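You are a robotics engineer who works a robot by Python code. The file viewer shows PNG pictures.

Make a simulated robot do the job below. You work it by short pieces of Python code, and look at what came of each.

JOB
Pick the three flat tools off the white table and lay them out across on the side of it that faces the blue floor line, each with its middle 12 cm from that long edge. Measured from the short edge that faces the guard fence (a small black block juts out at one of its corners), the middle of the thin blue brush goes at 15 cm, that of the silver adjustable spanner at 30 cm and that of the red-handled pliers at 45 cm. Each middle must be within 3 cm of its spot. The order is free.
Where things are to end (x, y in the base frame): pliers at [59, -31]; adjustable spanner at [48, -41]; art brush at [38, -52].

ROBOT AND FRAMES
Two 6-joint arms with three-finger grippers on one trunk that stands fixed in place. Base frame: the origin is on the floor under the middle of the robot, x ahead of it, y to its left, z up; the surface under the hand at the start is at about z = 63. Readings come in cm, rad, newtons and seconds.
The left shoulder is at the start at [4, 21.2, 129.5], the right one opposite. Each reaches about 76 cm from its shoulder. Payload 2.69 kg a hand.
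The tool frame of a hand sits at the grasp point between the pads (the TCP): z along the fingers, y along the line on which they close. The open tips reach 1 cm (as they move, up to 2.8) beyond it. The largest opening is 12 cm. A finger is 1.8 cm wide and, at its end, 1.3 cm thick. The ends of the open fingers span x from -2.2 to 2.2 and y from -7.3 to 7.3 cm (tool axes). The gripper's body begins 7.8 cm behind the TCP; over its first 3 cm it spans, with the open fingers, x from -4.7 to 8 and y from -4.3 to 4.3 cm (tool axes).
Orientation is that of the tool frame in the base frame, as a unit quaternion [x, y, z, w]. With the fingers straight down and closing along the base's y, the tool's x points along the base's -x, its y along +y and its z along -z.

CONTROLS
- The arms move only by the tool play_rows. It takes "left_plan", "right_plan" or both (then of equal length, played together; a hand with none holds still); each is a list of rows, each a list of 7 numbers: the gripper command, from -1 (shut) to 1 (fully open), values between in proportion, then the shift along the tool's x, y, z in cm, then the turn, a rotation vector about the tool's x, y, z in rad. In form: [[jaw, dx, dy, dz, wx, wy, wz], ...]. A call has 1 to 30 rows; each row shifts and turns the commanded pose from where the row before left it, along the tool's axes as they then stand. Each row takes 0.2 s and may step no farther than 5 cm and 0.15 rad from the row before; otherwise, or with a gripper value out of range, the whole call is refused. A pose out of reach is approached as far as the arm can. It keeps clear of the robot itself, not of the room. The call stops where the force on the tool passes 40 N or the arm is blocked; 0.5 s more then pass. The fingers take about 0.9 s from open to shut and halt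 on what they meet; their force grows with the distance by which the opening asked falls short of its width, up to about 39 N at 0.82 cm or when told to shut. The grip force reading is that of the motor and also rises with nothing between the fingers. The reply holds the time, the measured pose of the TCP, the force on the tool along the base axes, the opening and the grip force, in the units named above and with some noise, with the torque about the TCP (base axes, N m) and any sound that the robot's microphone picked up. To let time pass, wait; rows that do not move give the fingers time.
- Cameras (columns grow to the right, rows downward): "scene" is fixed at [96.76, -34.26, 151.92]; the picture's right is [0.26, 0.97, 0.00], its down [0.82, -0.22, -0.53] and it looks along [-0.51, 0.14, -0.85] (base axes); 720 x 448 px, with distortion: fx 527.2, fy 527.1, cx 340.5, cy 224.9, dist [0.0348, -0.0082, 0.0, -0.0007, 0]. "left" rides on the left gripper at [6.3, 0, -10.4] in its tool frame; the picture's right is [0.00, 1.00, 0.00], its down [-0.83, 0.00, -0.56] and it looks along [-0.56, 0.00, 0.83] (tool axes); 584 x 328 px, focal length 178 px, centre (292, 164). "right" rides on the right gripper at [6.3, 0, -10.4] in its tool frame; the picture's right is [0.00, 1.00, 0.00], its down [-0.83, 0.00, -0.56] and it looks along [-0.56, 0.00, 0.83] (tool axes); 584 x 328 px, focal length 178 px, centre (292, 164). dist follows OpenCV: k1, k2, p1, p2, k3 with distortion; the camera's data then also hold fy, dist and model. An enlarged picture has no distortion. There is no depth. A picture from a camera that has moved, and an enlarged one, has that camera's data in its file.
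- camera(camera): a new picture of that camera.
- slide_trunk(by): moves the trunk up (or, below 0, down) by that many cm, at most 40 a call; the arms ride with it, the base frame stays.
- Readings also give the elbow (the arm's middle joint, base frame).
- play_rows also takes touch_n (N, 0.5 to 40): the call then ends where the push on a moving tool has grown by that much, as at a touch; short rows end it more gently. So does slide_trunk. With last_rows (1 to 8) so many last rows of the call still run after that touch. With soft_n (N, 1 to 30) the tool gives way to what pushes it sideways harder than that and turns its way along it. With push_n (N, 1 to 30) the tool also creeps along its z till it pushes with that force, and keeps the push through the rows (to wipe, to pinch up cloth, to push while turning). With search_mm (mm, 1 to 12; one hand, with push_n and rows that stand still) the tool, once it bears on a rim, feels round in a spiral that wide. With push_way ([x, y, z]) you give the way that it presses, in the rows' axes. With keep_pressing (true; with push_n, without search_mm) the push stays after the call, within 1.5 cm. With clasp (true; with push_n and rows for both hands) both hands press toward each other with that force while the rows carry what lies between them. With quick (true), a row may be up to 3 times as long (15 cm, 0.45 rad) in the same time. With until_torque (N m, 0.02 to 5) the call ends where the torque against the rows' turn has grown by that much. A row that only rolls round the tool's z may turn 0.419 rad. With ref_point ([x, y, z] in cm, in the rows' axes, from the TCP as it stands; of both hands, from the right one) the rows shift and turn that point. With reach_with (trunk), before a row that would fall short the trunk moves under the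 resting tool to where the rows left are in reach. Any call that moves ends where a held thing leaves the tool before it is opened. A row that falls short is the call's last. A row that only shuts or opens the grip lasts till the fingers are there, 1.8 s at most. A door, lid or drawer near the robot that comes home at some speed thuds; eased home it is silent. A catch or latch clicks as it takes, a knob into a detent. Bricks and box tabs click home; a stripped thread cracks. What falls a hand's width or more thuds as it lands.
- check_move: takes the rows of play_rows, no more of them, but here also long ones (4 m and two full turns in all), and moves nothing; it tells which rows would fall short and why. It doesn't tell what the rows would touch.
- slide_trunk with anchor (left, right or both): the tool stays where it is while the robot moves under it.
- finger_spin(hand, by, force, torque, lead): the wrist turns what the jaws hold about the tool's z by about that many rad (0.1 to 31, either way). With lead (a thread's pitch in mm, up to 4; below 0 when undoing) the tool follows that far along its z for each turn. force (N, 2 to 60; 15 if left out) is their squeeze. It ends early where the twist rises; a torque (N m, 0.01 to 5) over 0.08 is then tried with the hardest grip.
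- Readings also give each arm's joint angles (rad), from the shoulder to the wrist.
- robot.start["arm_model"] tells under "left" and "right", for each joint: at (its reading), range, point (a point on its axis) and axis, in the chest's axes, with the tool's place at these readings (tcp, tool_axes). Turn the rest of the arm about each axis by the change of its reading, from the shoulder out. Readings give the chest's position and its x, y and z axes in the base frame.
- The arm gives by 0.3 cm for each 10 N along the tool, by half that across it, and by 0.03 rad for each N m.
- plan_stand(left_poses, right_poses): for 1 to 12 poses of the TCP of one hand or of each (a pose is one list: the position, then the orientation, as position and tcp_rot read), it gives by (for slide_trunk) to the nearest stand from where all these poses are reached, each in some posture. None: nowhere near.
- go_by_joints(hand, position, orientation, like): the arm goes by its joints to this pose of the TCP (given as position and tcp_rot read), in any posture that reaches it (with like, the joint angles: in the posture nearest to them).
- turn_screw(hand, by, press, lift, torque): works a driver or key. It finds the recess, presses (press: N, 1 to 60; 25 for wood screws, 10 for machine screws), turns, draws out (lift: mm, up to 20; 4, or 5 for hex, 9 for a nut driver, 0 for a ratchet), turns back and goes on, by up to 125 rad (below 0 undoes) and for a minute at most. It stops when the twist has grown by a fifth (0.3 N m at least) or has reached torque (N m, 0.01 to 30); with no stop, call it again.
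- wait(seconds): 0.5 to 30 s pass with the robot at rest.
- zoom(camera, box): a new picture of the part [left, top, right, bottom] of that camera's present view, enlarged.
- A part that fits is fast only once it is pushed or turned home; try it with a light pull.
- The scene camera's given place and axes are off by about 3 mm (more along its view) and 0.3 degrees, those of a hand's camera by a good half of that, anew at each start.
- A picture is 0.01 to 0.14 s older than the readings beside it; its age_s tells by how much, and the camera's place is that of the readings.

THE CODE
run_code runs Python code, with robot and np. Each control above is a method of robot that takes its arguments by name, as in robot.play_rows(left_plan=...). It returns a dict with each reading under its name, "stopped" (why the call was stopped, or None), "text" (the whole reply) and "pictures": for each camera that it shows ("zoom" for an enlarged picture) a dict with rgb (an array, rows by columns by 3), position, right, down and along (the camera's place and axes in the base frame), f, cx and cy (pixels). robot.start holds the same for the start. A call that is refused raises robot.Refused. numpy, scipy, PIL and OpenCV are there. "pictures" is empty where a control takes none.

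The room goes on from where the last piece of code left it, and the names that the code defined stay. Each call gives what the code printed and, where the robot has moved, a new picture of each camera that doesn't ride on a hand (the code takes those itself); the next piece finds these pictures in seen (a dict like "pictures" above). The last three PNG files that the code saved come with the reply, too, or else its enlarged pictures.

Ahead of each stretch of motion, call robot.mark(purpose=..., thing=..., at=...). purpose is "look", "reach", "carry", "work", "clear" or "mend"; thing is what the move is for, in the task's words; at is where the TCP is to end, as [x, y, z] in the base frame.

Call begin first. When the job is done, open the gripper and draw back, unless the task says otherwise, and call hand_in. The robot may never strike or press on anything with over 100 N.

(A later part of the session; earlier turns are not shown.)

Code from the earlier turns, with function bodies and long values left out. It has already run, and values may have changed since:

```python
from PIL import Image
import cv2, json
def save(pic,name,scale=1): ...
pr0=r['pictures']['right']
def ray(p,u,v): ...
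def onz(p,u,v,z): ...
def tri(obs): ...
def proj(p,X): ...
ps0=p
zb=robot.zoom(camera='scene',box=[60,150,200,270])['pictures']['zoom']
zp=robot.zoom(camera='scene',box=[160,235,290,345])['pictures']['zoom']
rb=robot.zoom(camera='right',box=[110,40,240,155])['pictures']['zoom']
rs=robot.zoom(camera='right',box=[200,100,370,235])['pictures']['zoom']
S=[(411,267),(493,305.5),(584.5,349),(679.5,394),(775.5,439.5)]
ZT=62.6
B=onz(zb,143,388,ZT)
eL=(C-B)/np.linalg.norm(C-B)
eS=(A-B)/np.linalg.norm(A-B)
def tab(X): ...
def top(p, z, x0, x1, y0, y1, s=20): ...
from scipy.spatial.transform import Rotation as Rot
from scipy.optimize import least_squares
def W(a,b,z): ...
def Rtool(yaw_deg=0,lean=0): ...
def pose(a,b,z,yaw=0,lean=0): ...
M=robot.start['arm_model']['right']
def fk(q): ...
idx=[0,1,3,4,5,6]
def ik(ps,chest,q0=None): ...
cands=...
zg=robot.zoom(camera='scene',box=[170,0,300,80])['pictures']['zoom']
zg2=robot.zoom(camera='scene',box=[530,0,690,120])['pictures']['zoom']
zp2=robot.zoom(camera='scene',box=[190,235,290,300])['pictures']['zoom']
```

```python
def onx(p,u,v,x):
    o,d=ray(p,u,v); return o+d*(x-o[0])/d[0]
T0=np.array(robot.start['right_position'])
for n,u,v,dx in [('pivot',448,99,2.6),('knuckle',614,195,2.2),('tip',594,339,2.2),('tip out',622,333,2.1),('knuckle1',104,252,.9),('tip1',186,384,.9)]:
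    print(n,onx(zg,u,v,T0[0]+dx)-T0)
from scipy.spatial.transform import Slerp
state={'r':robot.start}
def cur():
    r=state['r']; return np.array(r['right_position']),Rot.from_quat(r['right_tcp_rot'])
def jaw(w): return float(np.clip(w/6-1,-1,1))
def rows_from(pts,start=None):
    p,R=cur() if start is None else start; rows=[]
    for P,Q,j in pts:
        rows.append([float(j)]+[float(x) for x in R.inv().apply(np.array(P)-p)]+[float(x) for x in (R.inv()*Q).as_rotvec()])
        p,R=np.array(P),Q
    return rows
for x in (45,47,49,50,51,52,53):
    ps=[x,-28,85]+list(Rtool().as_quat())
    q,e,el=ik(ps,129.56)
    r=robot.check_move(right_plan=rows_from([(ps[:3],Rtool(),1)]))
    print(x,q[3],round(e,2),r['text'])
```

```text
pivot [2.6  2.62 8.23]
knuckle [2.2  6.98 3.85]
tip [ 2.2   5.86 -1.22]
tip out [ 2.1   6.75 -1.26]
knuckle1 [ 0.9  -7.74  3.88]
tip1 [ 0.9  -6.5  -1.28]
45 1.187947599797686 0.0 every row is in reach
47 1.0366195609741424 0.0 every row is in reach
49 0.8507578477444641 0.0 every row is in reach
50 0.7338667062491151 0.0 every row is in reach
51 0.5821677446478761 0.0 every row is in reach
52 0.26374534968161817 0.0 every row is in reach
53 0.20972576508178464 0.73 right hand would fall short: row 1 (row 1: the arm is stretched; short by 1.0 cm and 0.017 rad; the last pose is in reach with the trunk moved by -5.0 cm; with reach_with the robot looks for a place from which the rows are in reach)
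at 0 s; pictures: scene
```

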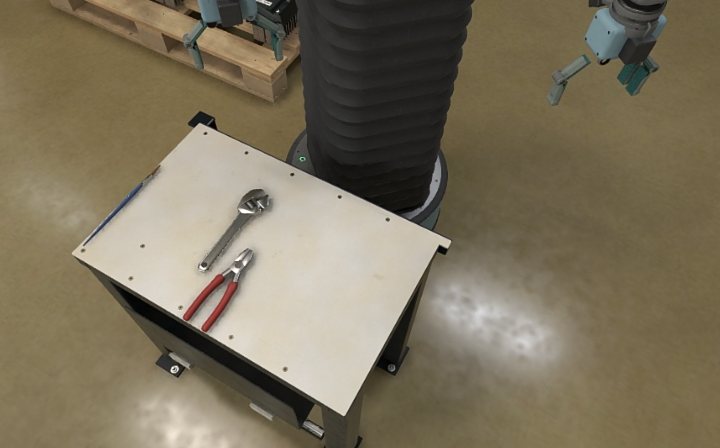

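```python
def tcp_for(a,b,z,R):
    # TCP such that the pads' ends (2.4 cm down the fingers) are over table point a,b
    off=R.apply([0,0,2.4]); P=W(a,b,z); P[:2]-=off[:2]; return P
def path(ctrl,R1,j0,j1,vmax=3.8,jspan=(0,1),start=None,nmin=3,rspan=(0,1)):
    p,R=cur() if start is None else start
    C=np.array([p]+[np.array(c,float) for c in ctrl])
    t=np.linspace(0,1,400)
    from scipy.special import comb
    n=len(C)-1
    cv=sum(comb(n,i)*(t**i*(1-t)**(n-i))[:,None]*C[i] for i in range(n+1))
    s=np.r_[0,np.cumsum(np.linalg.norm(np.diff(cv,axis=0),axis=1))]
    ang=(R.inv()*R1).magnitude()
    N=int(max(nmin,np.ceil(1.5*s[-1]/vmax),np.ceil(1.5*ang/0.13/(rspan[1]-rspan[0]))))
    sl=Slerp([0,1],Rot.concatenate([R,R1]));pts=[]
    for k in range(1,N+1):
        u=k/N;e=3*u*u-2*u**3
        P=np.array([np.interp(e*s[-1],s,cv[:,i]) for i in range(3)])
        jj=j0+(j1-j0)*np.clip((u-jspan[0])/(jspan[1]-jspan[0]),0,1)
        pts.append((P,sl(float(np.clip((e-rspan[0])/(rspan[1]-rspan[0]),0,1))),jj))
    return pts
def show(r):
    print('stopped',r['stopped'],'| t',r['time_s'],'| pos',r['right_position'],'tab',tab(r['right_position']),'| rot',r['right_tcp_rot'],'| F',r['right_ft_force'],'T',r['right_wrist_torque'],'| w',r['right_width'],'gf',r['right_finger_force'],'| q',r['right_joint angles'],'| chest',r.get('chest position'),[ (k,r[k]) for k in r if 'sound' in k])
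def play(pts,**kw):
    r=robot.play_rows(right_plan=rows_from(pts),**kw); state['r']=r; show(r); return r
def slide(by,**kw):
    r=robot.slide_trunk(by=by,**kw); state['r']=r; show(r); return r
Rp=Rtool(0,-4)
G=tcp_for(29.3,14.4,65.75,Rp)
pts=path([[G[0],G[1],92.0]],Rp,1,jaw(4.2))
print(len(pts),robot.check_move(right_plan=rows_from(pts))['text'])
for z,ch,(a,b) in [(71,108.5,(29.3,14.4)),(65.7,108.5,(29.3,14.4)),(71,108.5,(45,17.6))]:
    print(ik(list(tcp_for(a,b,z,Rp))+list(Rp.as_quat()),ch))
robot.mark(purpose='reach',thing='red-handled pliers',at=[float(x) for x in G])
r=play(pts)
if r['stopped'] is None:
    r=slide(-21)
h1=robot.camera(camera='right')['pictures']['right']; save(h1,'h1.png',2)
hz=robot.zoom(camera='right',box=[192,70,392,220])['pictures']['zoom']; save(hz,'hz.png',2)
Image.fromarray(top(hz,ZT+1.0,20,38,-2,22,40)).save('top.png')
```

```text
10 every row is in reach
(array([ 0.63,  0.46,  0.  ,  1.19,  0.34, -1.79,  0.61]), np.float64(2.430919987472533e-14), array([ 21.67, -34.12,  88.83]))
(array([ 0.61,  0.42,  0.  ,  1.02,  0.3 , -1.6 ,  0.57]), np.float64(1.1665987513627882e-13), array([ 21.54, -33.09,  88.09]))
(array([ 0.98,  0.09,  0.  ,  0.65,  0.01, -1.57,  0.71]), np.float64(2.430536383917517e-14), array([ 29.72, -23.87,  94.46]))
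stopped None | t 2.5 | pos [46.11, -40.34, 92.02] tab [29.38 14.39 29.42] | rot [0.381, 0.924, -0.012, 0.031] | F [0.0, -0.1, 0.7] T [0.0, 0.03, 0.03] | w 4.25 gf 0.2 | q [0.632, 0.457, 0.0, 1.185, 0.342, -1.794, 0.599] | chest [-0.02, 0.03, 129.56] []
stopped None | t 5.6 | pos [46.08, -40.36, 71.11] tab [29.35 14.4   8.51] | rot [0.381, 0.924, -0.013, 0.034] | F [0.1, -0.4, 0.1] T [0.01, 0.0, 0.01] | w 4.19 gf 0.0 | q [0.63, 0.459, 0.0, 1.19, 0.342, -1.792, 0.599] | chest [-0.0, -0.01, 108.59] []
at 6 s; pictures: scene, h1.png, hz.png, top.png
```

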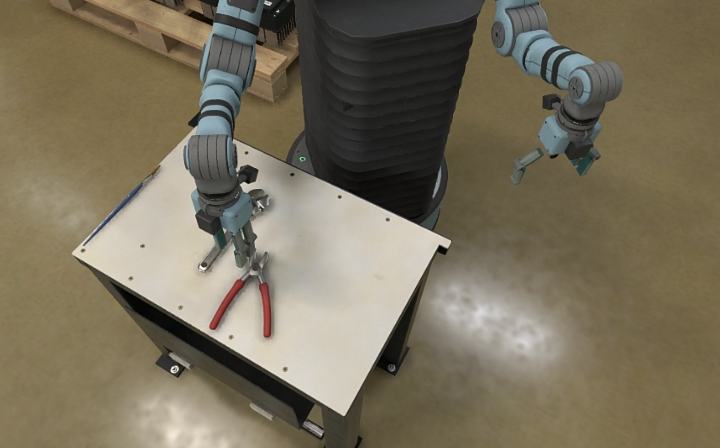

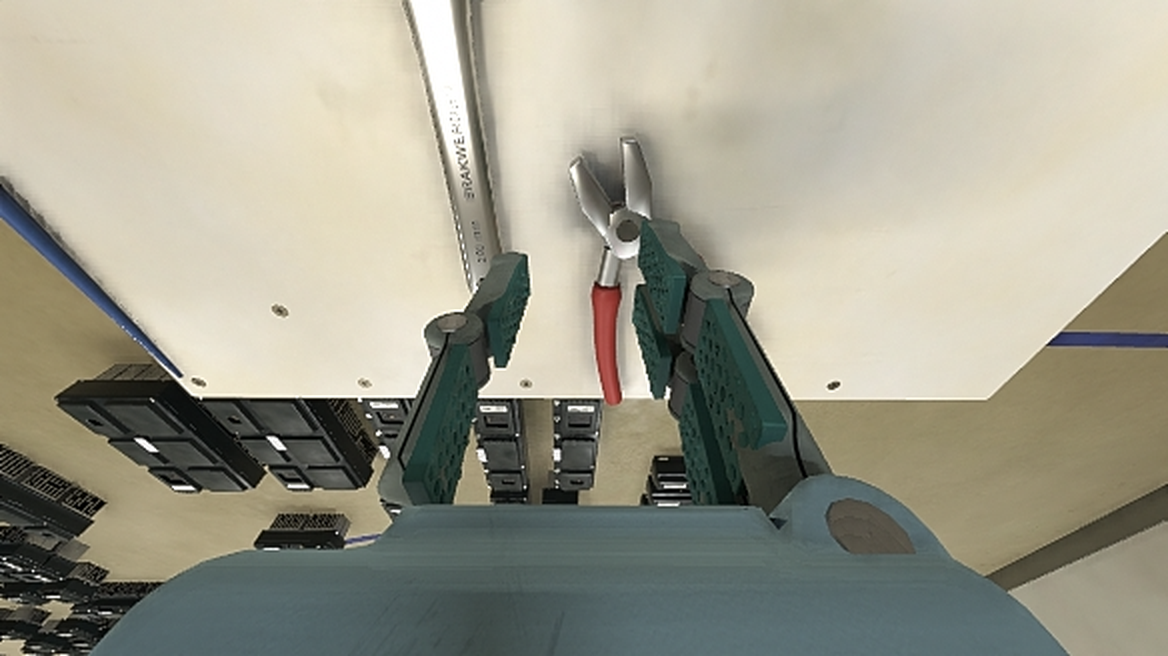

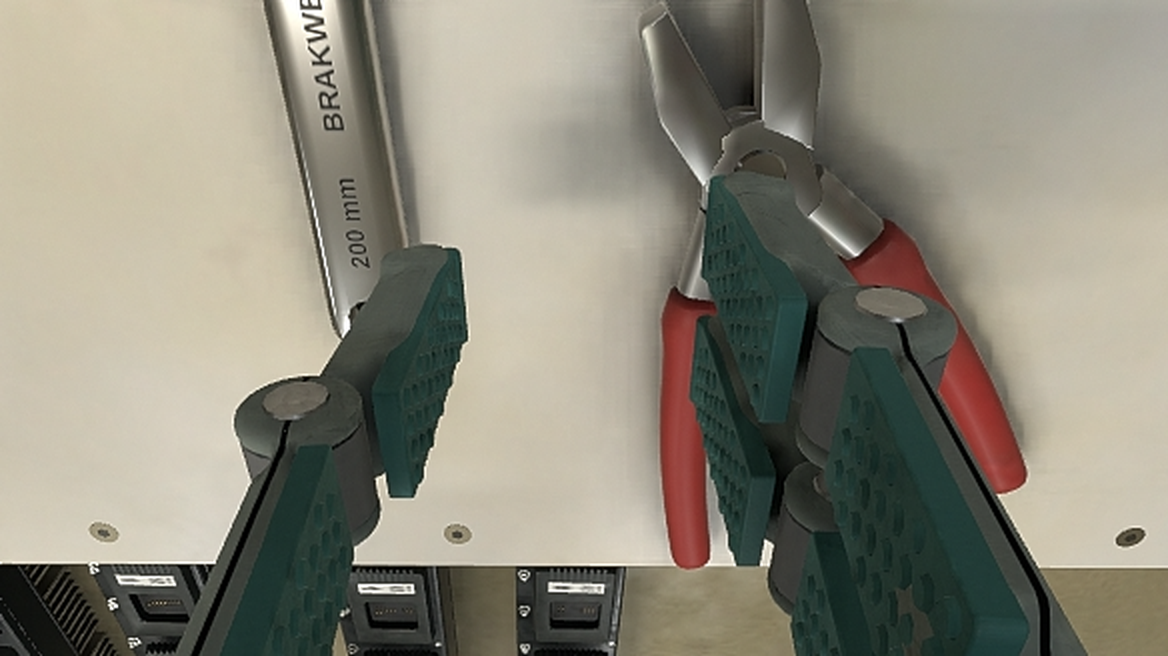

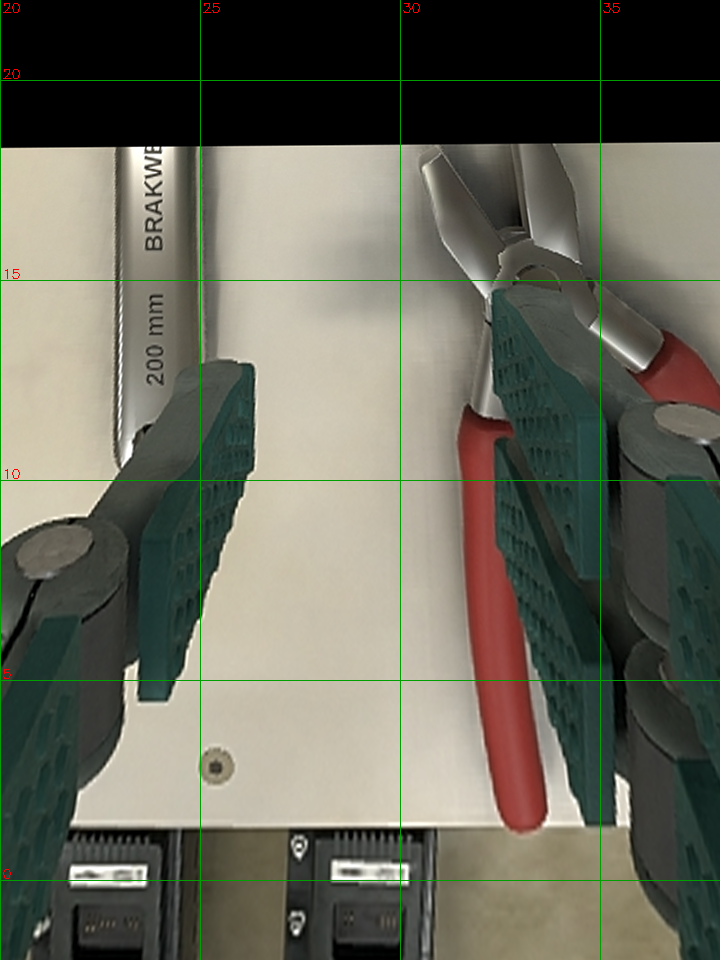

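```python
print(state['r']['text'])
import time
za=robot.zoom(camera='scene',box=[180,235,310,350])['pictures']['zoom']; save(za,'za.png')
ha=robot.zoom(camera='right',box=[240,50,390,215])['pictures']['zoom']
time.sleep(1.0)
hb=robot.zoom(camera='right',box=[240,50,390,215])['pictures']['zoom']
print(np.abs(cv2.GaussianBlur(ha['rgb'].astype('f4')-hb['rgb'],(0,0),2)).max())
hc=robot.zoom(camera='right',box=[265,55,365,155])['pictures']['zoom']; save(hc,'hc.png',2)
Image.fromarray(np.hstack([top(za,ZT+0.9,26,44,-2,22,36),top(hb,ZT+0.9,26,44,-2,22,36)])).save('top.png')
```

```text
time_s: 5.6
left_position: [45.44, 21.2, 70.64]
left_tcp_rot: [0.0, 1.0, 0.0, 0.0]
left_ft_force: [-0.5, 1.0, 0.5]
left_wrist_torque: [0.0, -0.01, 0.04]
left_width: 11.99
left_finger_force: 0.0
left_joint angles: [0.583, 0.0, 0.0, 1.403, -0.002, -1.986, 0.0]
left_elbow: [22.54, 21.15, 85.84]
right_position: [46.08, -40.36, 71.11]
right_tcp_rot: [0.381, 0.924, -0.013, 0.034]
right_ft_force: [0.1, -0.4, 0.1]
right_wrist_torque: [0.01, 0.0, 0.01]
right_width: 4.19
right_finger_force: 0.0
right_joint angles: [0.63, 0.459, 0.0, 1.19, 0.342, -1.792, 0.599]
right_elbow: [21.8, -33.96, 89.13]
trunk travel left (down, up): [-21.2, 28.5]
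chest position: [-0.0, -0.01, 108.59]
chest axes: [[1.0, 0.0, 0.0], [0.0, 1.0, 0.0001], [0.0, -0.0001, 1.0]]
6.586259
at 6 s; pictures: za.png, hc.png, top.png
```

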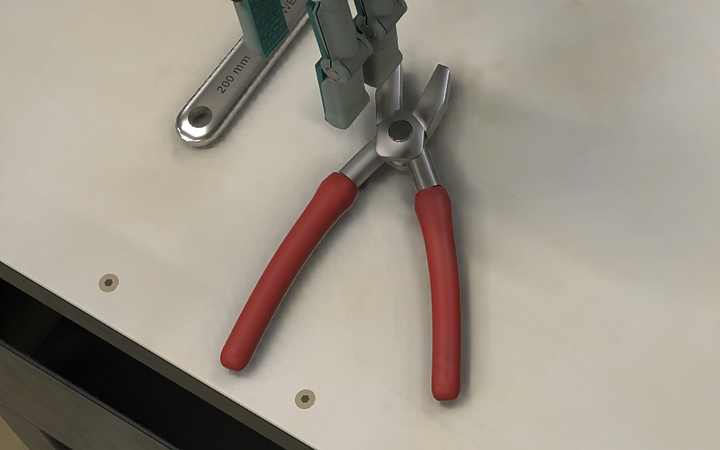

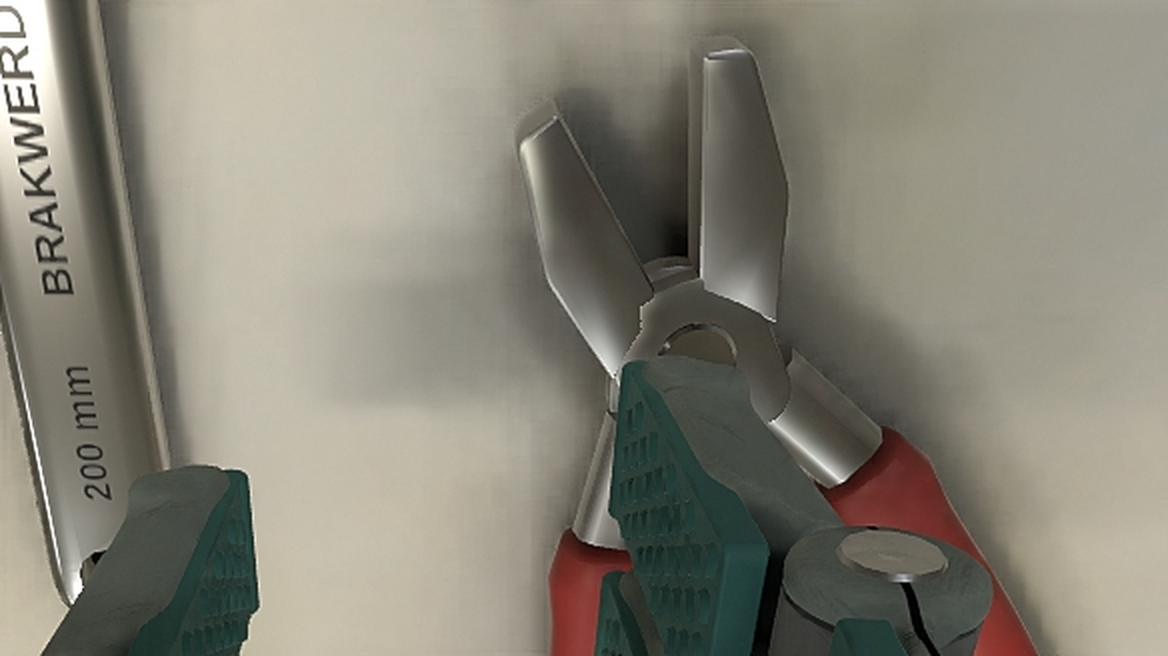

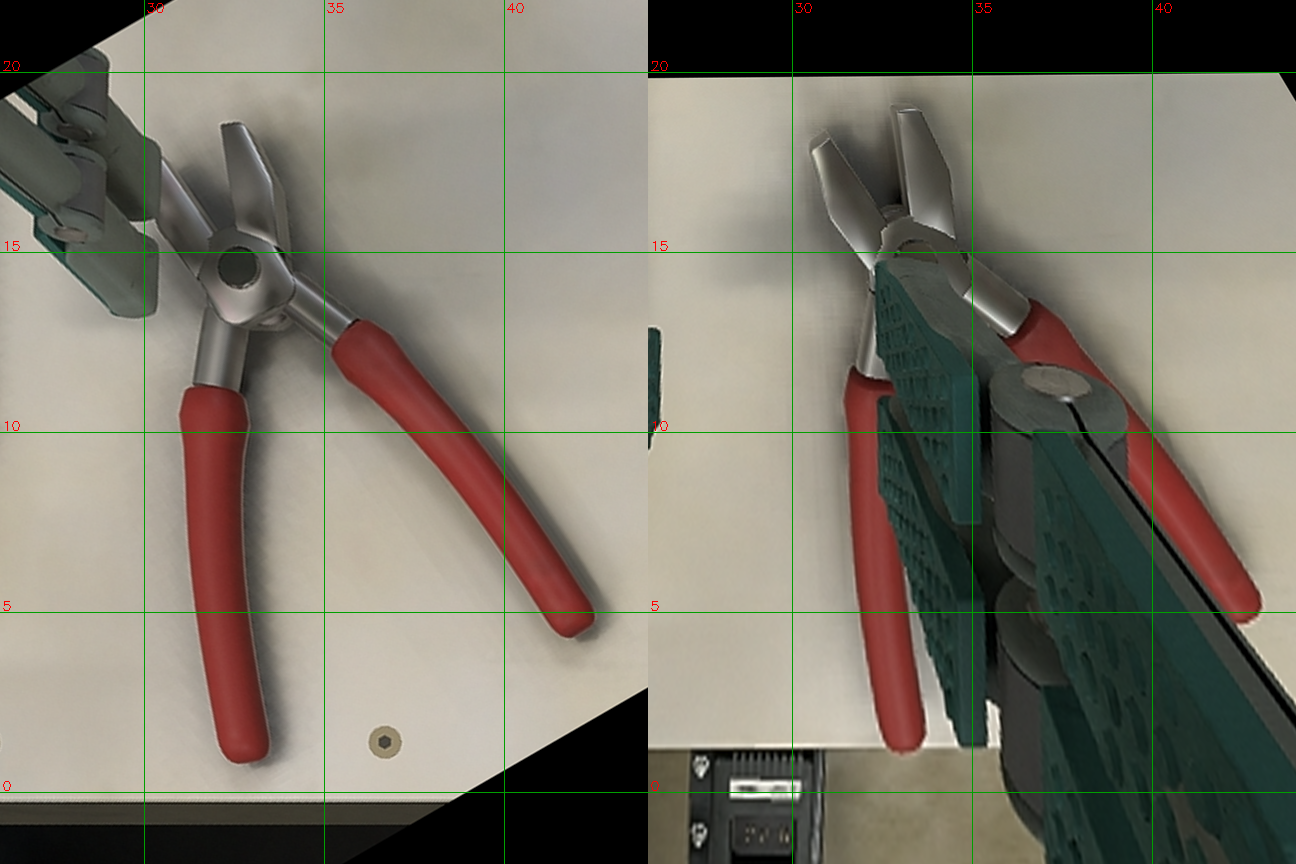

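```python
def T(n,obs):
    X,e=tri(obs); print(n,X,tab(X),e); return X
T('screw25',[(za,108,282.5),(hz,457/2,533/2)])
T('screw25b',[(zp,178,295.5),(hz,457/2,533/2)])
T('jawR tip',[(za,443,66),(hc,727/2,54/2)])
T('pivot',[(za,400,130),(hc,698/2,351/2)])
T('hL end',[(za,235,358),(hz,689/2,555/2)])
T('hR end',[(za,446,387),(hz,1003/2,475/2)])
T('hL start',[(za,349,179),(hz,697/2,297/2)])
T('hR start',[(za,428,187),(hc,857/2,465/2)])
T('brush end',[(zb,187,358),(h1,181/2,376/2)])
T('screw corner',[(zb,185,376),(h1,198.5/2,382.5/2)])
T('screw mid',[(zb,405,359),(h1,280/2,311/2)])
T('screw corner rr',[(rb,188,280.5),(h1,198.5/2,382.5/2)])
T('screw25 rr',[(rs,141.5,220.5),(hz,457/2,533/2)])
# finger tips in tool frame
p_,R_=cur()
for n,u,v,y in [('two +x',711/2,177/2,2.1),('one +x',461/2,249/2,-2.1),('one -x',467/2,338/2,-2.1),('two -x',691/2,392/2,2.1)]:
    o,d=ray(hz,u,v); o=R_.inv().apply(o-p_); d=R_.inv().apply(d)
    print(n,o+d*(y-o[1])/d[1], o+d*(2.8-o[2])/d[2])
```

```text
screw25 [ 52.08 -52.37  62.47] [25.09  1.66 -0.13] [0.07, 0.07]
screw25b [ 52.08 -52.36  62.47] [25.1   1.66 -0.13] [0.07, 0.07]
jawR tip [ 45.52 -34.79  63.97] [32.9  18.74  1.37] [0.41, 0.41]
pivot [ 48.45 -37.42  63.83] [33.1  14.81  1.23] [0.41, 0.41]
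hL end [ 57.73 -46.93  63.36] [32.93  1.53  0.76] [0.16, 0.16]
hR end [ 61.55 -37.81  63.52] [42.08  5.28  0.92] [0.31, 0.31]
hL start [ 50.2  -40.45  63.44] [32.2  11.43  0.84] [0.2, 0.2]
hR start [ 51.75 -36.7   63.85] [35.95 12.99  1.25] [0.39, 0.39]
brush end [ 34.04 -69.12  62.66] [0.48 2.55 0.06] [0.21, 0.21]
screw corner [ 35.03 -69.29  62.52] [ 1.07  1.73 -0.08] [0.2, 0.2]
screw mid [ 36.92 -58.26  62.37] [10.21  8.2  -0.23] [0.14, 0.14]
screw corner rr [ 35.02 -68.78  62.99] [1.42 2.1  0.39] [0.06, 0.06]
screw25 rr [ 52.03 -52.16  62.69] [25.2   1.84  0.09] [0.07, 0.07]
two +x [2.54 2.1  2.17] [2.35 2.2  2.8 ]
one +x [ 1.17 -2.1   2.44] [ 1.03 -2.16  2.8 ]
one -x [-0.48 -2.1   2.25] [-0.78 -2.19  2.8 ]
two -x [-1.53  2.1   2.08] [-1.99  2.22  2.8 ]
at 6 s; pictures: none, as the robot has not moved
```

```python
ims=[]
for i in range(3):
    ra=robot.zoom(camera='scene',box=[180,235,310,350]); rh=robot.zoom(camera='right',box=[240,50,400,215])
    za=ra['pictures']['zoom'];hb=rh['pictures']['zoom']
    print(ra.get('time_s'),rh.get('time_s'),ra['text'][:100])
    ims.append(np.vstack([top(za,ZT+0.9,26,48,-2,22,20),top(hb,ZT+0.9,26,48,-2,22,20)]))
    time.sleep(0.7)
Image.fromarray(np.hstack(ims)).save('top.png')
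```

```text
None None 3.92 times; it has an f, cx and cy of its own
None None 3.92 times; it has an f, cx and cy of its own
None None 3.92 times; it has an f, cx and cy of its own
at 6 s; pictures: top.png
```

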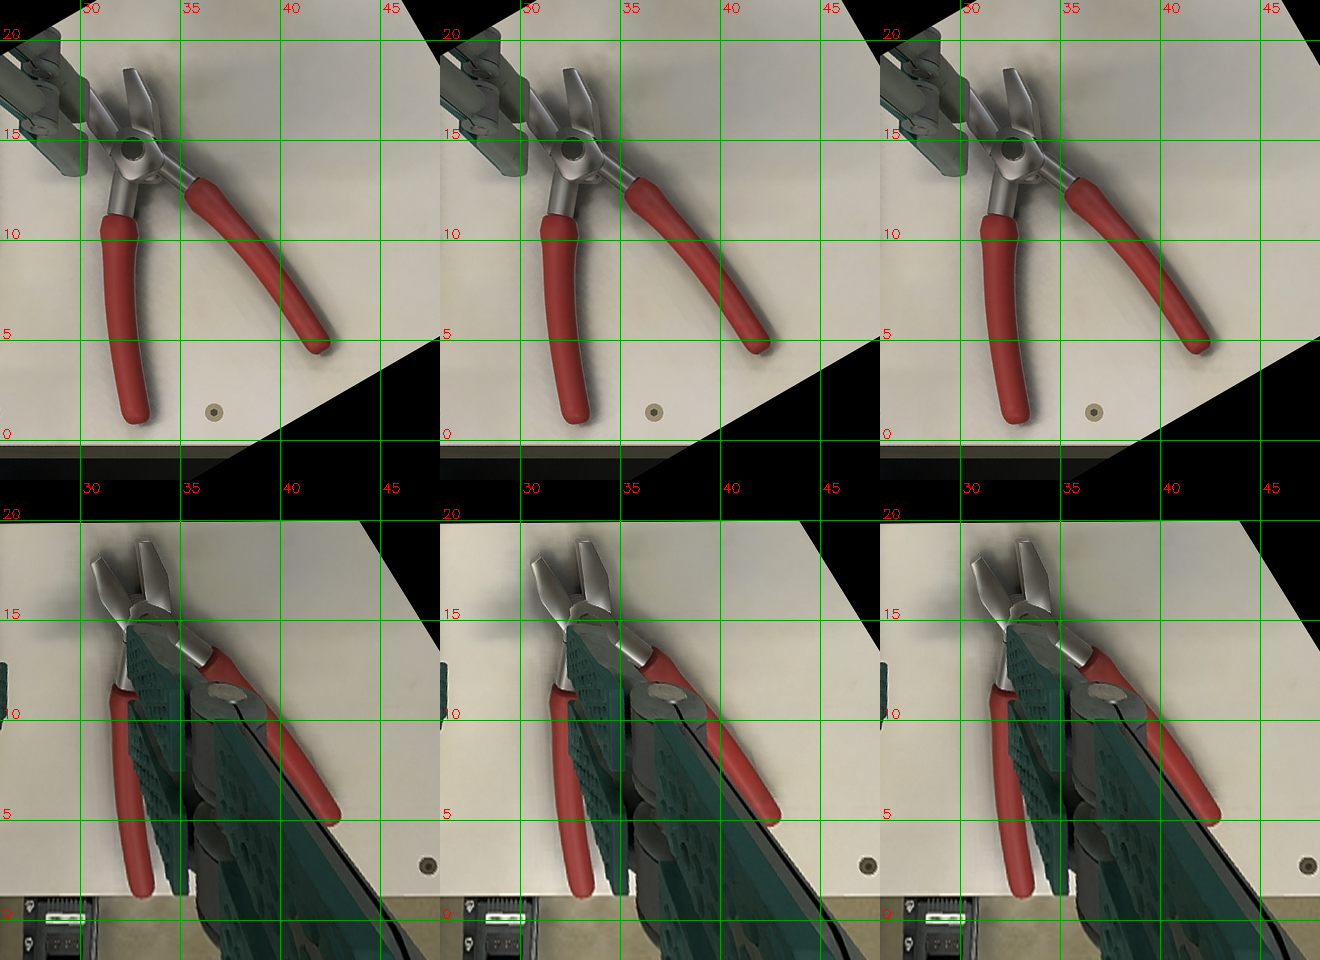

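```python
scr=[(1.5,1.6),(13.3,1.6),(25.1,1.6),(36.4,1.6),(47.6,1.6),(10.6,8.0)]+[tuple(tab(onz(ps0,s[0]/2,s[1]/2,ZT))[:2]) for s in S]
def blob(p,X,rad_cm=1.5):
    uv=proj(p,X); d=(np.array(X)-p['position'])@p['along']; r=int(max(5,rad_cm*p['f']/d))
    H,Wd=p['rgb'].shape[:2]
    if d<=0 or not(4<uv[0]<Wd-4 and 4<uv[1]<H-4): return None
    x0,y0=max(0,int(uv[0])-r),max(0,int(uv[1])-r)
    g=p['rgb'][y0:int(uv[1])+r+1,x0:int(uv[0])+r+1].astype('f4')[...,2]
    bg=np.percentile(g,70); m=(g<bg*0.8).astype('u1')
    n,lab,st,ce=cv2.connectedComponentsWithStats(m); best=None
    exp=np.pi*(0.45*p['f']/d)**2
    for i in range(1,n):
        x,y,w,h,a=st[i]
        if x==0 or y==0 or x+w==g.shape[1] or y+h==g.shape[0] or a<0.25*exp or a>2*exp: continue
        if best is None or a>best[0]: best=(a,ce[i]+[x0,y0])
    return None if best is None else best[1]+0.5
obs=[]
hfull=robot.camera(camera='right')['pictures']['right']
for i,(a,b) in enumerate(scr):
    X=W(a,b,ZT)
    for cam,full,hw in (('scene',ps0,35),('right',hfull,28)):
        uv=proj(full,X);H,Wd=full['rgb'].shape[:2]
        if (X-full['position'])@full['along']<=0 or not(hw<uv[0]<Wd-hw and hw<uv[1]<H-hw): continue
        z=robot.zoom(camera=cam,box=[int(uv[0]-hw),int(uv[1]-hw),int(uv[0]+hw),int(uv[1]+hw)])['pictures']['zoom']
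        c=blob(z,X)
        if c is not None: obs.append((cam,z,i,c))
    for z in (rb,rs,pr0):
        c=blob(z,X)
        if c is not None: obs.append(('right0',z,i,c)); break
for cam,z,i,c in obs: print(cam,i,tab(onz(z,*c,ZT)))
def corr(p,e):
    Rm=np.array([p['right'],p['down'],p['along']]).T
    q=dict(p); q['position']=p['position']+Rm@e[:3]; R2=Rm@Rot.from_rotvec(e[3:]).as_matrix()
    q['right'],q['down'],q['along']=R2.T; return q
def res(x):
    es,eh,e0,e1,z=x[:6],x[6:12],x[12:18],x[18:24],x[24];P=x[25:].reshape(-1,2);o=[]
    for cam,p,i,c in obs:
        q=corr(p,es if cam=='scene' else eh+(e0 if cam=='right0' else e1))
        o+=list((proj(q,[*P[i],z])-c)/p['f']/(0.0004 if cam=='scene' else 0.002))
    return np.r_[o,es/[.3,.3,.5,.005,.005,.005],eh/[.17,.17,.25,.003,.003,.003],e0/[.03,.03,.03,.002,.002,.002],e1/[.03,.03,.03,.002,.002,.002]]
x0=np.r_[np.zeros(24),ZT,np.array([W(a,b,0)[:2] for a,b in scr]).ravel()]
sol=least_squares(res,x0); x=sol.x
cov=np.linalg.pinv(sol.jac.T@sol.jac)
print('cost',sol.cost,'z',x[24],np.sqrt(cov[24,24]));print(x[:3],np.degrees(x[3:6]),x[6:9],np.degrees(x[9:12]))
ES,EH=x[:6].copy(),x[6:12].copy()
print([tab([*p,x[24]])[:2] for p in x[25:].reshape(-1,2)])
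```

```text
scene 0 [ 1.39  1.59 -0.  ]
right 0 [0.9  1.76 0.  ]
right0 0 [1.31 1.6  0.  ]
scene 1 [13.35  1.6  -0.  ]
right 1 [13.16  1.77  0.  ]
right0 1 [13.34  1.42  0.  ]
scene 2 [25.12  1.63 -0.  ]
right 2 [25.2   1.78  0.  ]
right0 2 [25.29  1.68  0.  ]
scene 3 [36.39  1.64 -0.  ]
right0 3 [36.64  1.71  0.  ]
scene 4 [47.75  1.67 -0.  ]
right 4 [48.37  1.8   0.  ]
right0 4 [48.04  1.76  0.  ]
scene 5 [10.55  8.04 -0.  ]
right 5 [10.26  8.35  0.  ]
right0 6 [ 3.03 37.65  0.  ]
scene 7 [14.32 37.28 -0.  ]
right0 7 [14.34 37.66  0.  ]
scene 8 [26.17 37.3  -0.  ]
right0 8 [26.33 37.68  0.  ]
scene 9 [37.83 37.33 -0.  ]
right0 9 [38.09 37.71  0.  ]
scene 10 [48.99 37.36 -0.  ]
cost 2.7015317794154416 z 63.04043601715129 0.24080706672019533
[ 0.16 -0.15  0.13] [0.15 0.1  0.01] [0.04 0.09 0.2 ] [-0.07  0.04  0.02]
[array([1.75, 2.07]), array([13.65,  2.06]), array([25.37,  2.09]), array([36.59,  2.09]), array([47.9 ,  2.11]), array([10.85,  8.49]), array([ 3.45, 37.62]), array([14.59, 37.64]), array([26.4 , 37.65]), array([38.02, 37.67]), array([49.14, 37.69])]
at 6 s; pictures: 079_zoom.png, 080_zoom.png, 081_zoom.png
```

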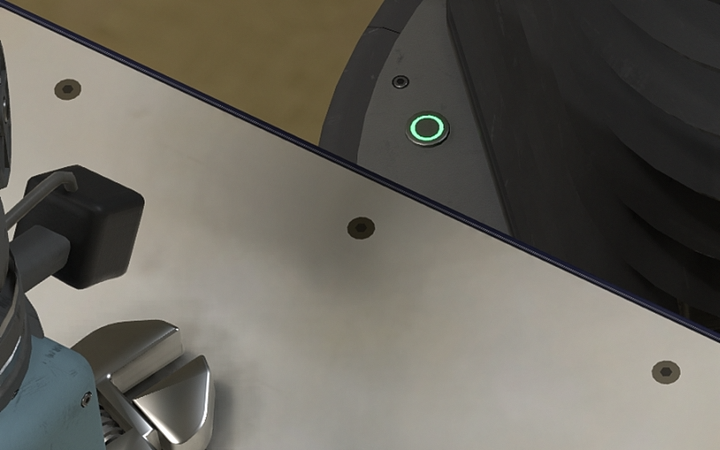

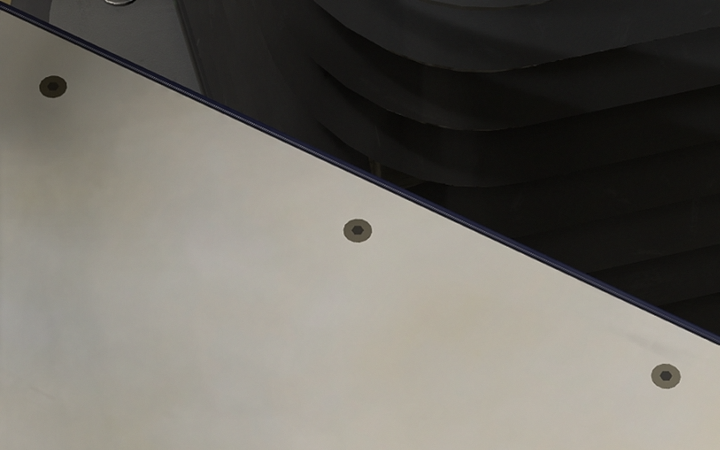

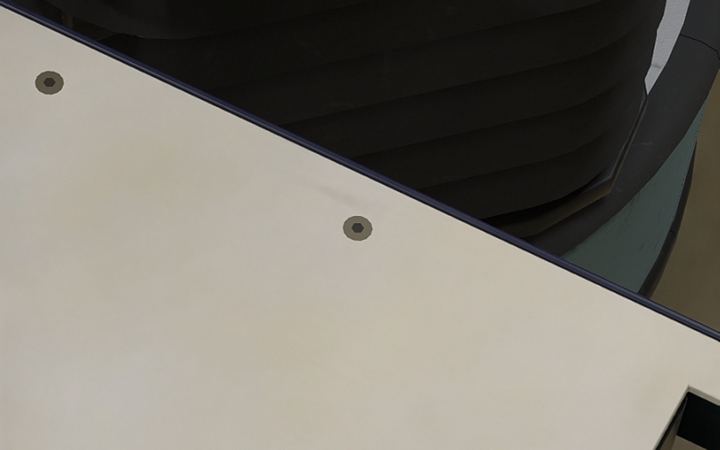

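```python
cs=lambda p:corr(p,ES); chh=lambda p:corr(p,EH)
ZT=63.04
ps0c=cs(ps0)
A=onz(ps0c,399/2,246/2,ZT);B=onz(cs(zb),143,388,ZT);C=onz(ps0c,689/2,832/2,ZT)
eL=np.array([1,1,0])/2**.5; eS=np.array([-1,1,0])/2**.5
print(B,tab(A),tab(C))
for d,g in ((15,(38,-52)),(30,(48,-41)),(45,(59,-31))): print(d,W(d,12,ZT),tab([*g,ZT]))
T('jawR tip',[(cs(za),443,66),(chh(hc),727/2,54/2)])
T('pivot',[(cs(za),400,130),(chh(hc),698/2,351/2)])
T('hL end',[(cs(za),235,358),(chh(hz),689/2,555/2)])
T('hR end',[(cs(za),446,387),(chh(hz),1003/2,475/2)])
Image.fromarray(np.hstack([top(cs(za),ZT+0.8,28,44,0,21,42),top(chh(hb),ZT+0.8,28,44,0,21,42)])).save('top.png')
zc=robot.zoom(camera='scene',box=[225,245,285,300])['pictures']['zoom']; save(zc,'zc.png',1.6)
```

```text
[ 35.41 -70.66  63.04] [-0.01 38.98 -0.  ] [60.02 -0.01 -0.  ]
15 [ 37.53 -51.57  63.04] [15.02 11.36  0.  ]
30 [ 48.14 -40.96  63.04] [29.87 12.07  0.  ]
45 [ 58.75 -30.35  63.04] [44.72 11.36  0.  ]
jawR tip [ 45.52 -34.65  64.56] [32.61 18.32  1.52] [0.12, 0.12]
pivot [ 48.36 -37.22  64.4 ] [32.8  14.48  1.36] [0.17, 0.17]
hL end [ 57.49 -46.58  63.76] [32.63  1.41  0.72] [0.03, 0.03]
hR end [ 61.3  -37.63  63.82] [41.66  5.05  0.78] [0.07, 0.07]
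at 6 s; pictures: top.png, zc.png
```

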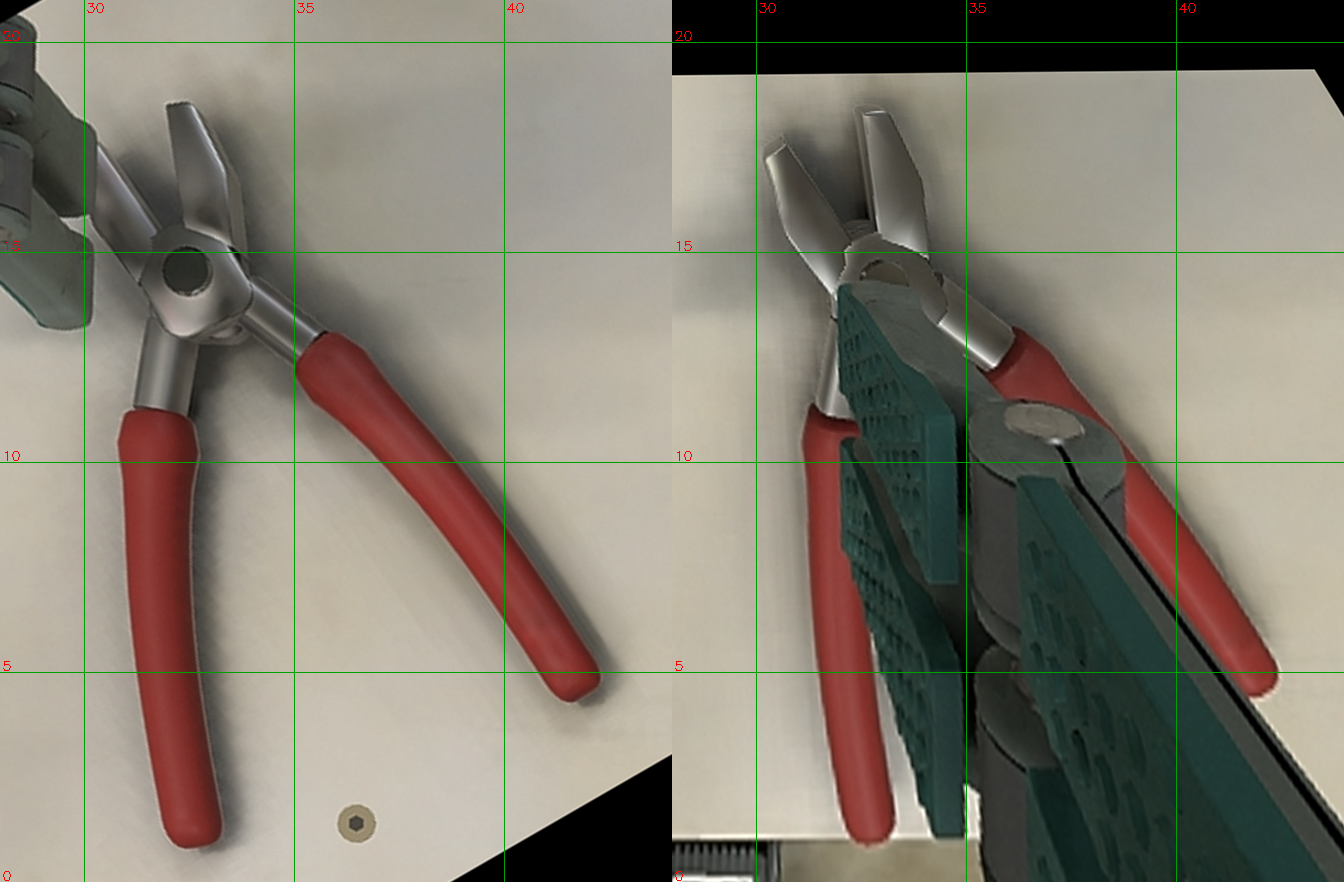

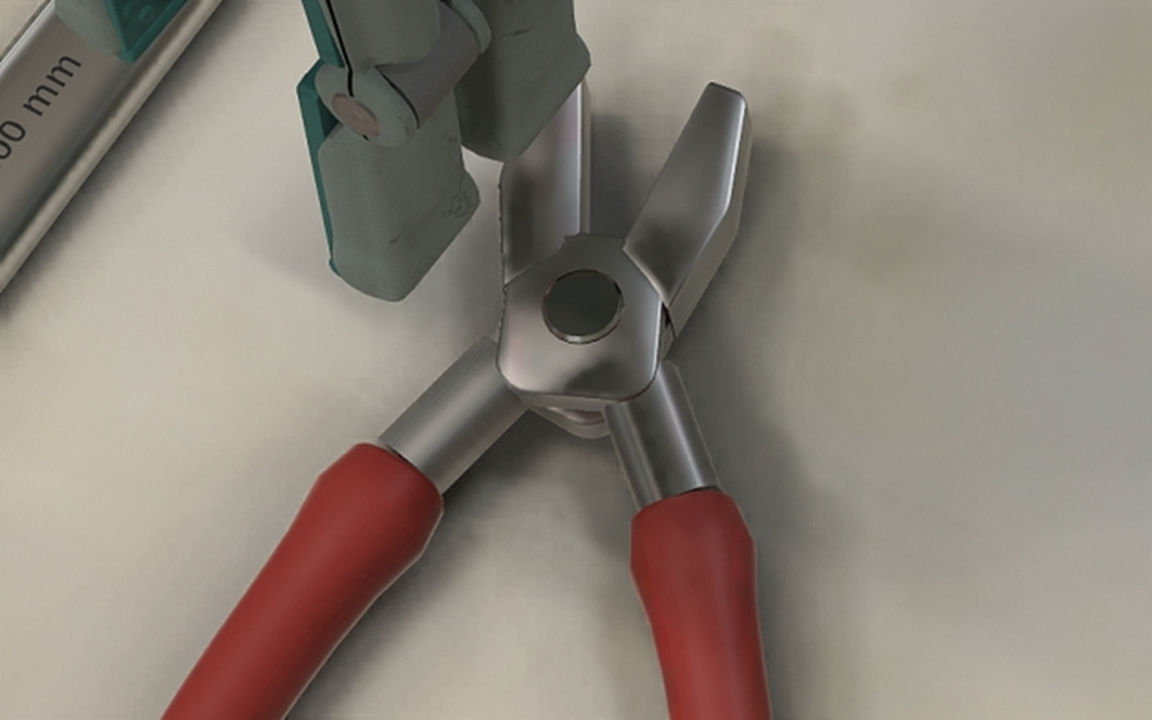

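```python
yawp=21.2
Rg=Rtool(yawp,-4)
ga,gb=32.85-0.6*np.sin(np.radians(yawp)),14.45+0.6*np.cos(np.radians(yawp))
G=tcp_for(ga,gb,66.2,Rg)
robot.mark(purpose='reach',thing='red-handled pliers',at=[float(x) for x in G])
pts=path([G+[0,0,4.6],G+[0,0,2.0]],Rg,jaw(4.2),jaw(5.4),vmax=2.5)
print(robot.check_move(right_plan=rows_from(pts+[(G,Rg,0)]))['text'])
r=play(pts)
h2=chh(robot.zoom(camera='right',box=[192,70,392,220])['pictures']['zoom']); save(h2,'h2.png',2)
def draw_fingers(im,P,R,w,x0,y1,s):
    for xs,sg in (((-.9,.9),-1),((.4,2.2),1),((-2.2,-.4),1)):
        c=[tab(P+R.apply([x,sg*(w/2+t),2.8])) for x,t in ((xs[0],0),(xs[1],0),(xs[1],1.3),(xs[0],1.3))]
        cv2.polylines(im,[np.array([[(k[0]-x0)*s,(y1-k[1])*s] for k in c],np.int32)],True,(255,0,255),1)
    return im
im=top(h2,ZT+1.0,26,42,6,21,45); draw_fingers(im,*cur(),5.4,26,21,45); Image.fromarray(im).save('top.png')
```

```text
every row is in reach
stopped None | t 7.2 | pos [47.75, -36.94, 67.96] tab [32.57 15.12  4.92] | rot [0.208, 0.978, -0.008, 0.031] | F [-0.5, 0.4, -0.6] T [-0.02, -0.01, -0.01] | w 5.41 gf 0.1 | q [0.654, 0.356, 0.0, 1.07, 0.269, -1.689, 0.248] | chest [0.01, -0.01, 108.59] []
at 7 s; pictures: scene, h2.png, top.png
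```

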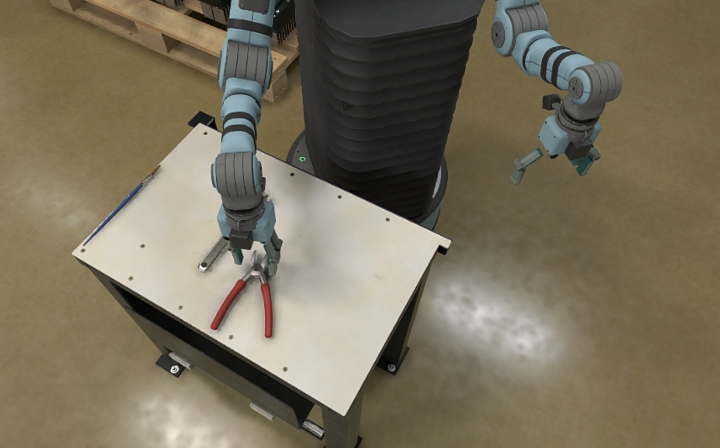

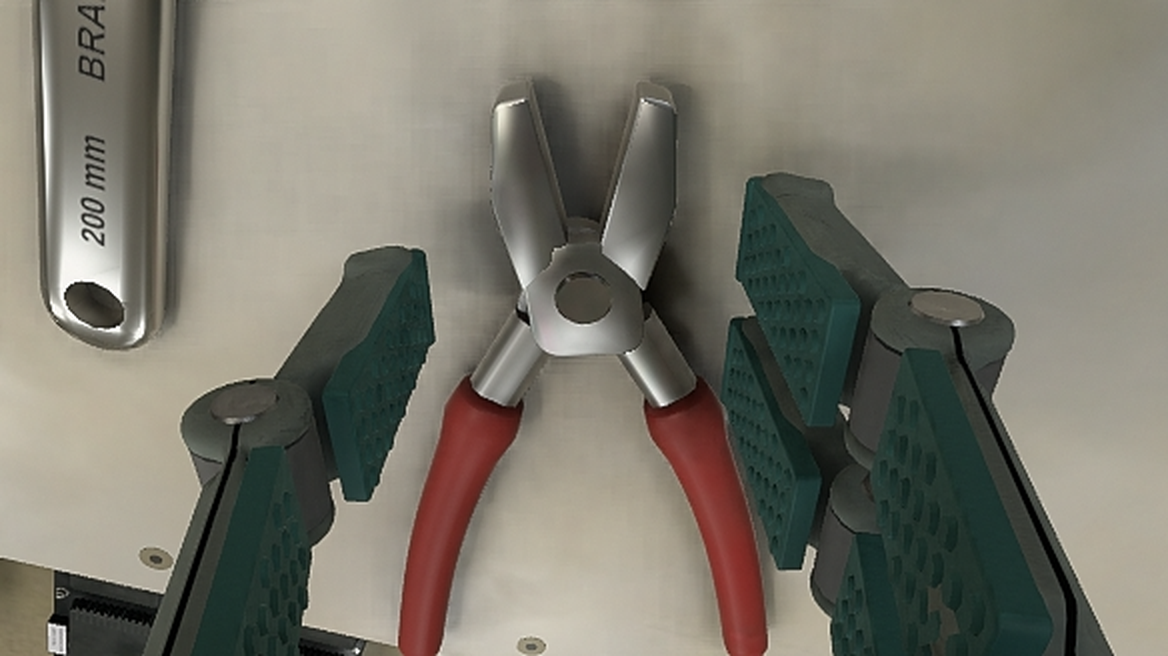

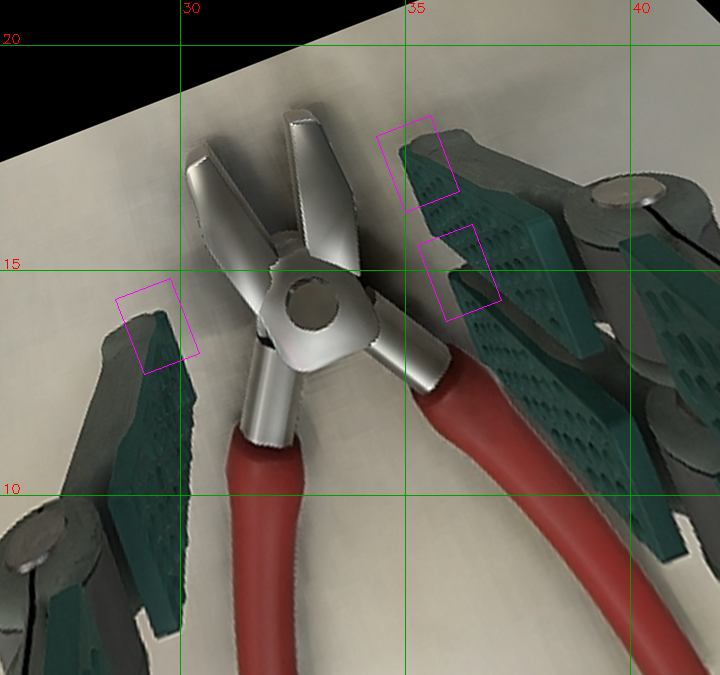

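```python
r=play(path([G],Rg,jaw(5.4),jaw(5.4),vmax=0.7),touch_n=4)
if r['stopped'] is None:
    rows=[[jaw(w),0,0,0,0,0,0] for w in (4.5,3.7,3.0,2.3,1.5)]+[[-1,0,0,0,0,0,0]]
    r=robot.play_rows(right_plan=rows); state['r']=r; show(r); print(r['text'][-400:])
h3=chh(robot.zoom(camera='right',box=[192,70,392,220])['pictures']['zoom']); save(h3,'h3.png',2)
za=robot.zoom(camera='scene',box=[180,235,310,350])['pictures']['zoom']; save(za,'za.png')
```

```text
stopped None | t 8.4 | pos [47.69, -36.95, 66.44] tab [32.52 15.15  3.4 ] | rot [0.205, 0.978, -0.007, 0.034] | F [0.9, -0.3, -0.5] T [-0.03, 0.0, -0.02] | w 5.42 gf 0.1 | q [0.641, 0.347, 0.0, 1.028, 0.262, -1.625, 0.234] | chest [0.02, -0.01, 108.59] []
stopped None | t 10.9 | pos [47.69, -36.9, 66.47] tab [32.55 15.19  3.43] | rot [0.205, 0.978, -0.007, 0.033] | F [-0.5, -0.4, 0.5] T [-0.01, 0.05, -0.03] | w 2.5 gf 37.0 | q [0.642, 0.347, 0.0, 1.026, 0.264, -1.625, 0.234] | chest [-0.0, 0.0, 108.59] []
ht_wrist_torque: [-0.01, 0.05, -0.03]
right_width: 2.5
right_finger_force: 37.0
right_joint angles: [0.642, 0.347, 0.0, 1.026, 0.264, -1.625, 0.234]
right_elbow: [22.76, -31.42, 88.06]
right joints allow a turn about the tool's z of: [2.618, -3.142]
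trunk travel left (down, up): [-21.2, 28.5]
chest position: [-0.0, 0.0, 108.59]
chest axes: [[1.0, 0.0, -0.0001], [0.0, 1.0, 0.0], [0.0001, 0.0, 1.0]]
at 11 s; pictures: scene, h3.png, za.png
```

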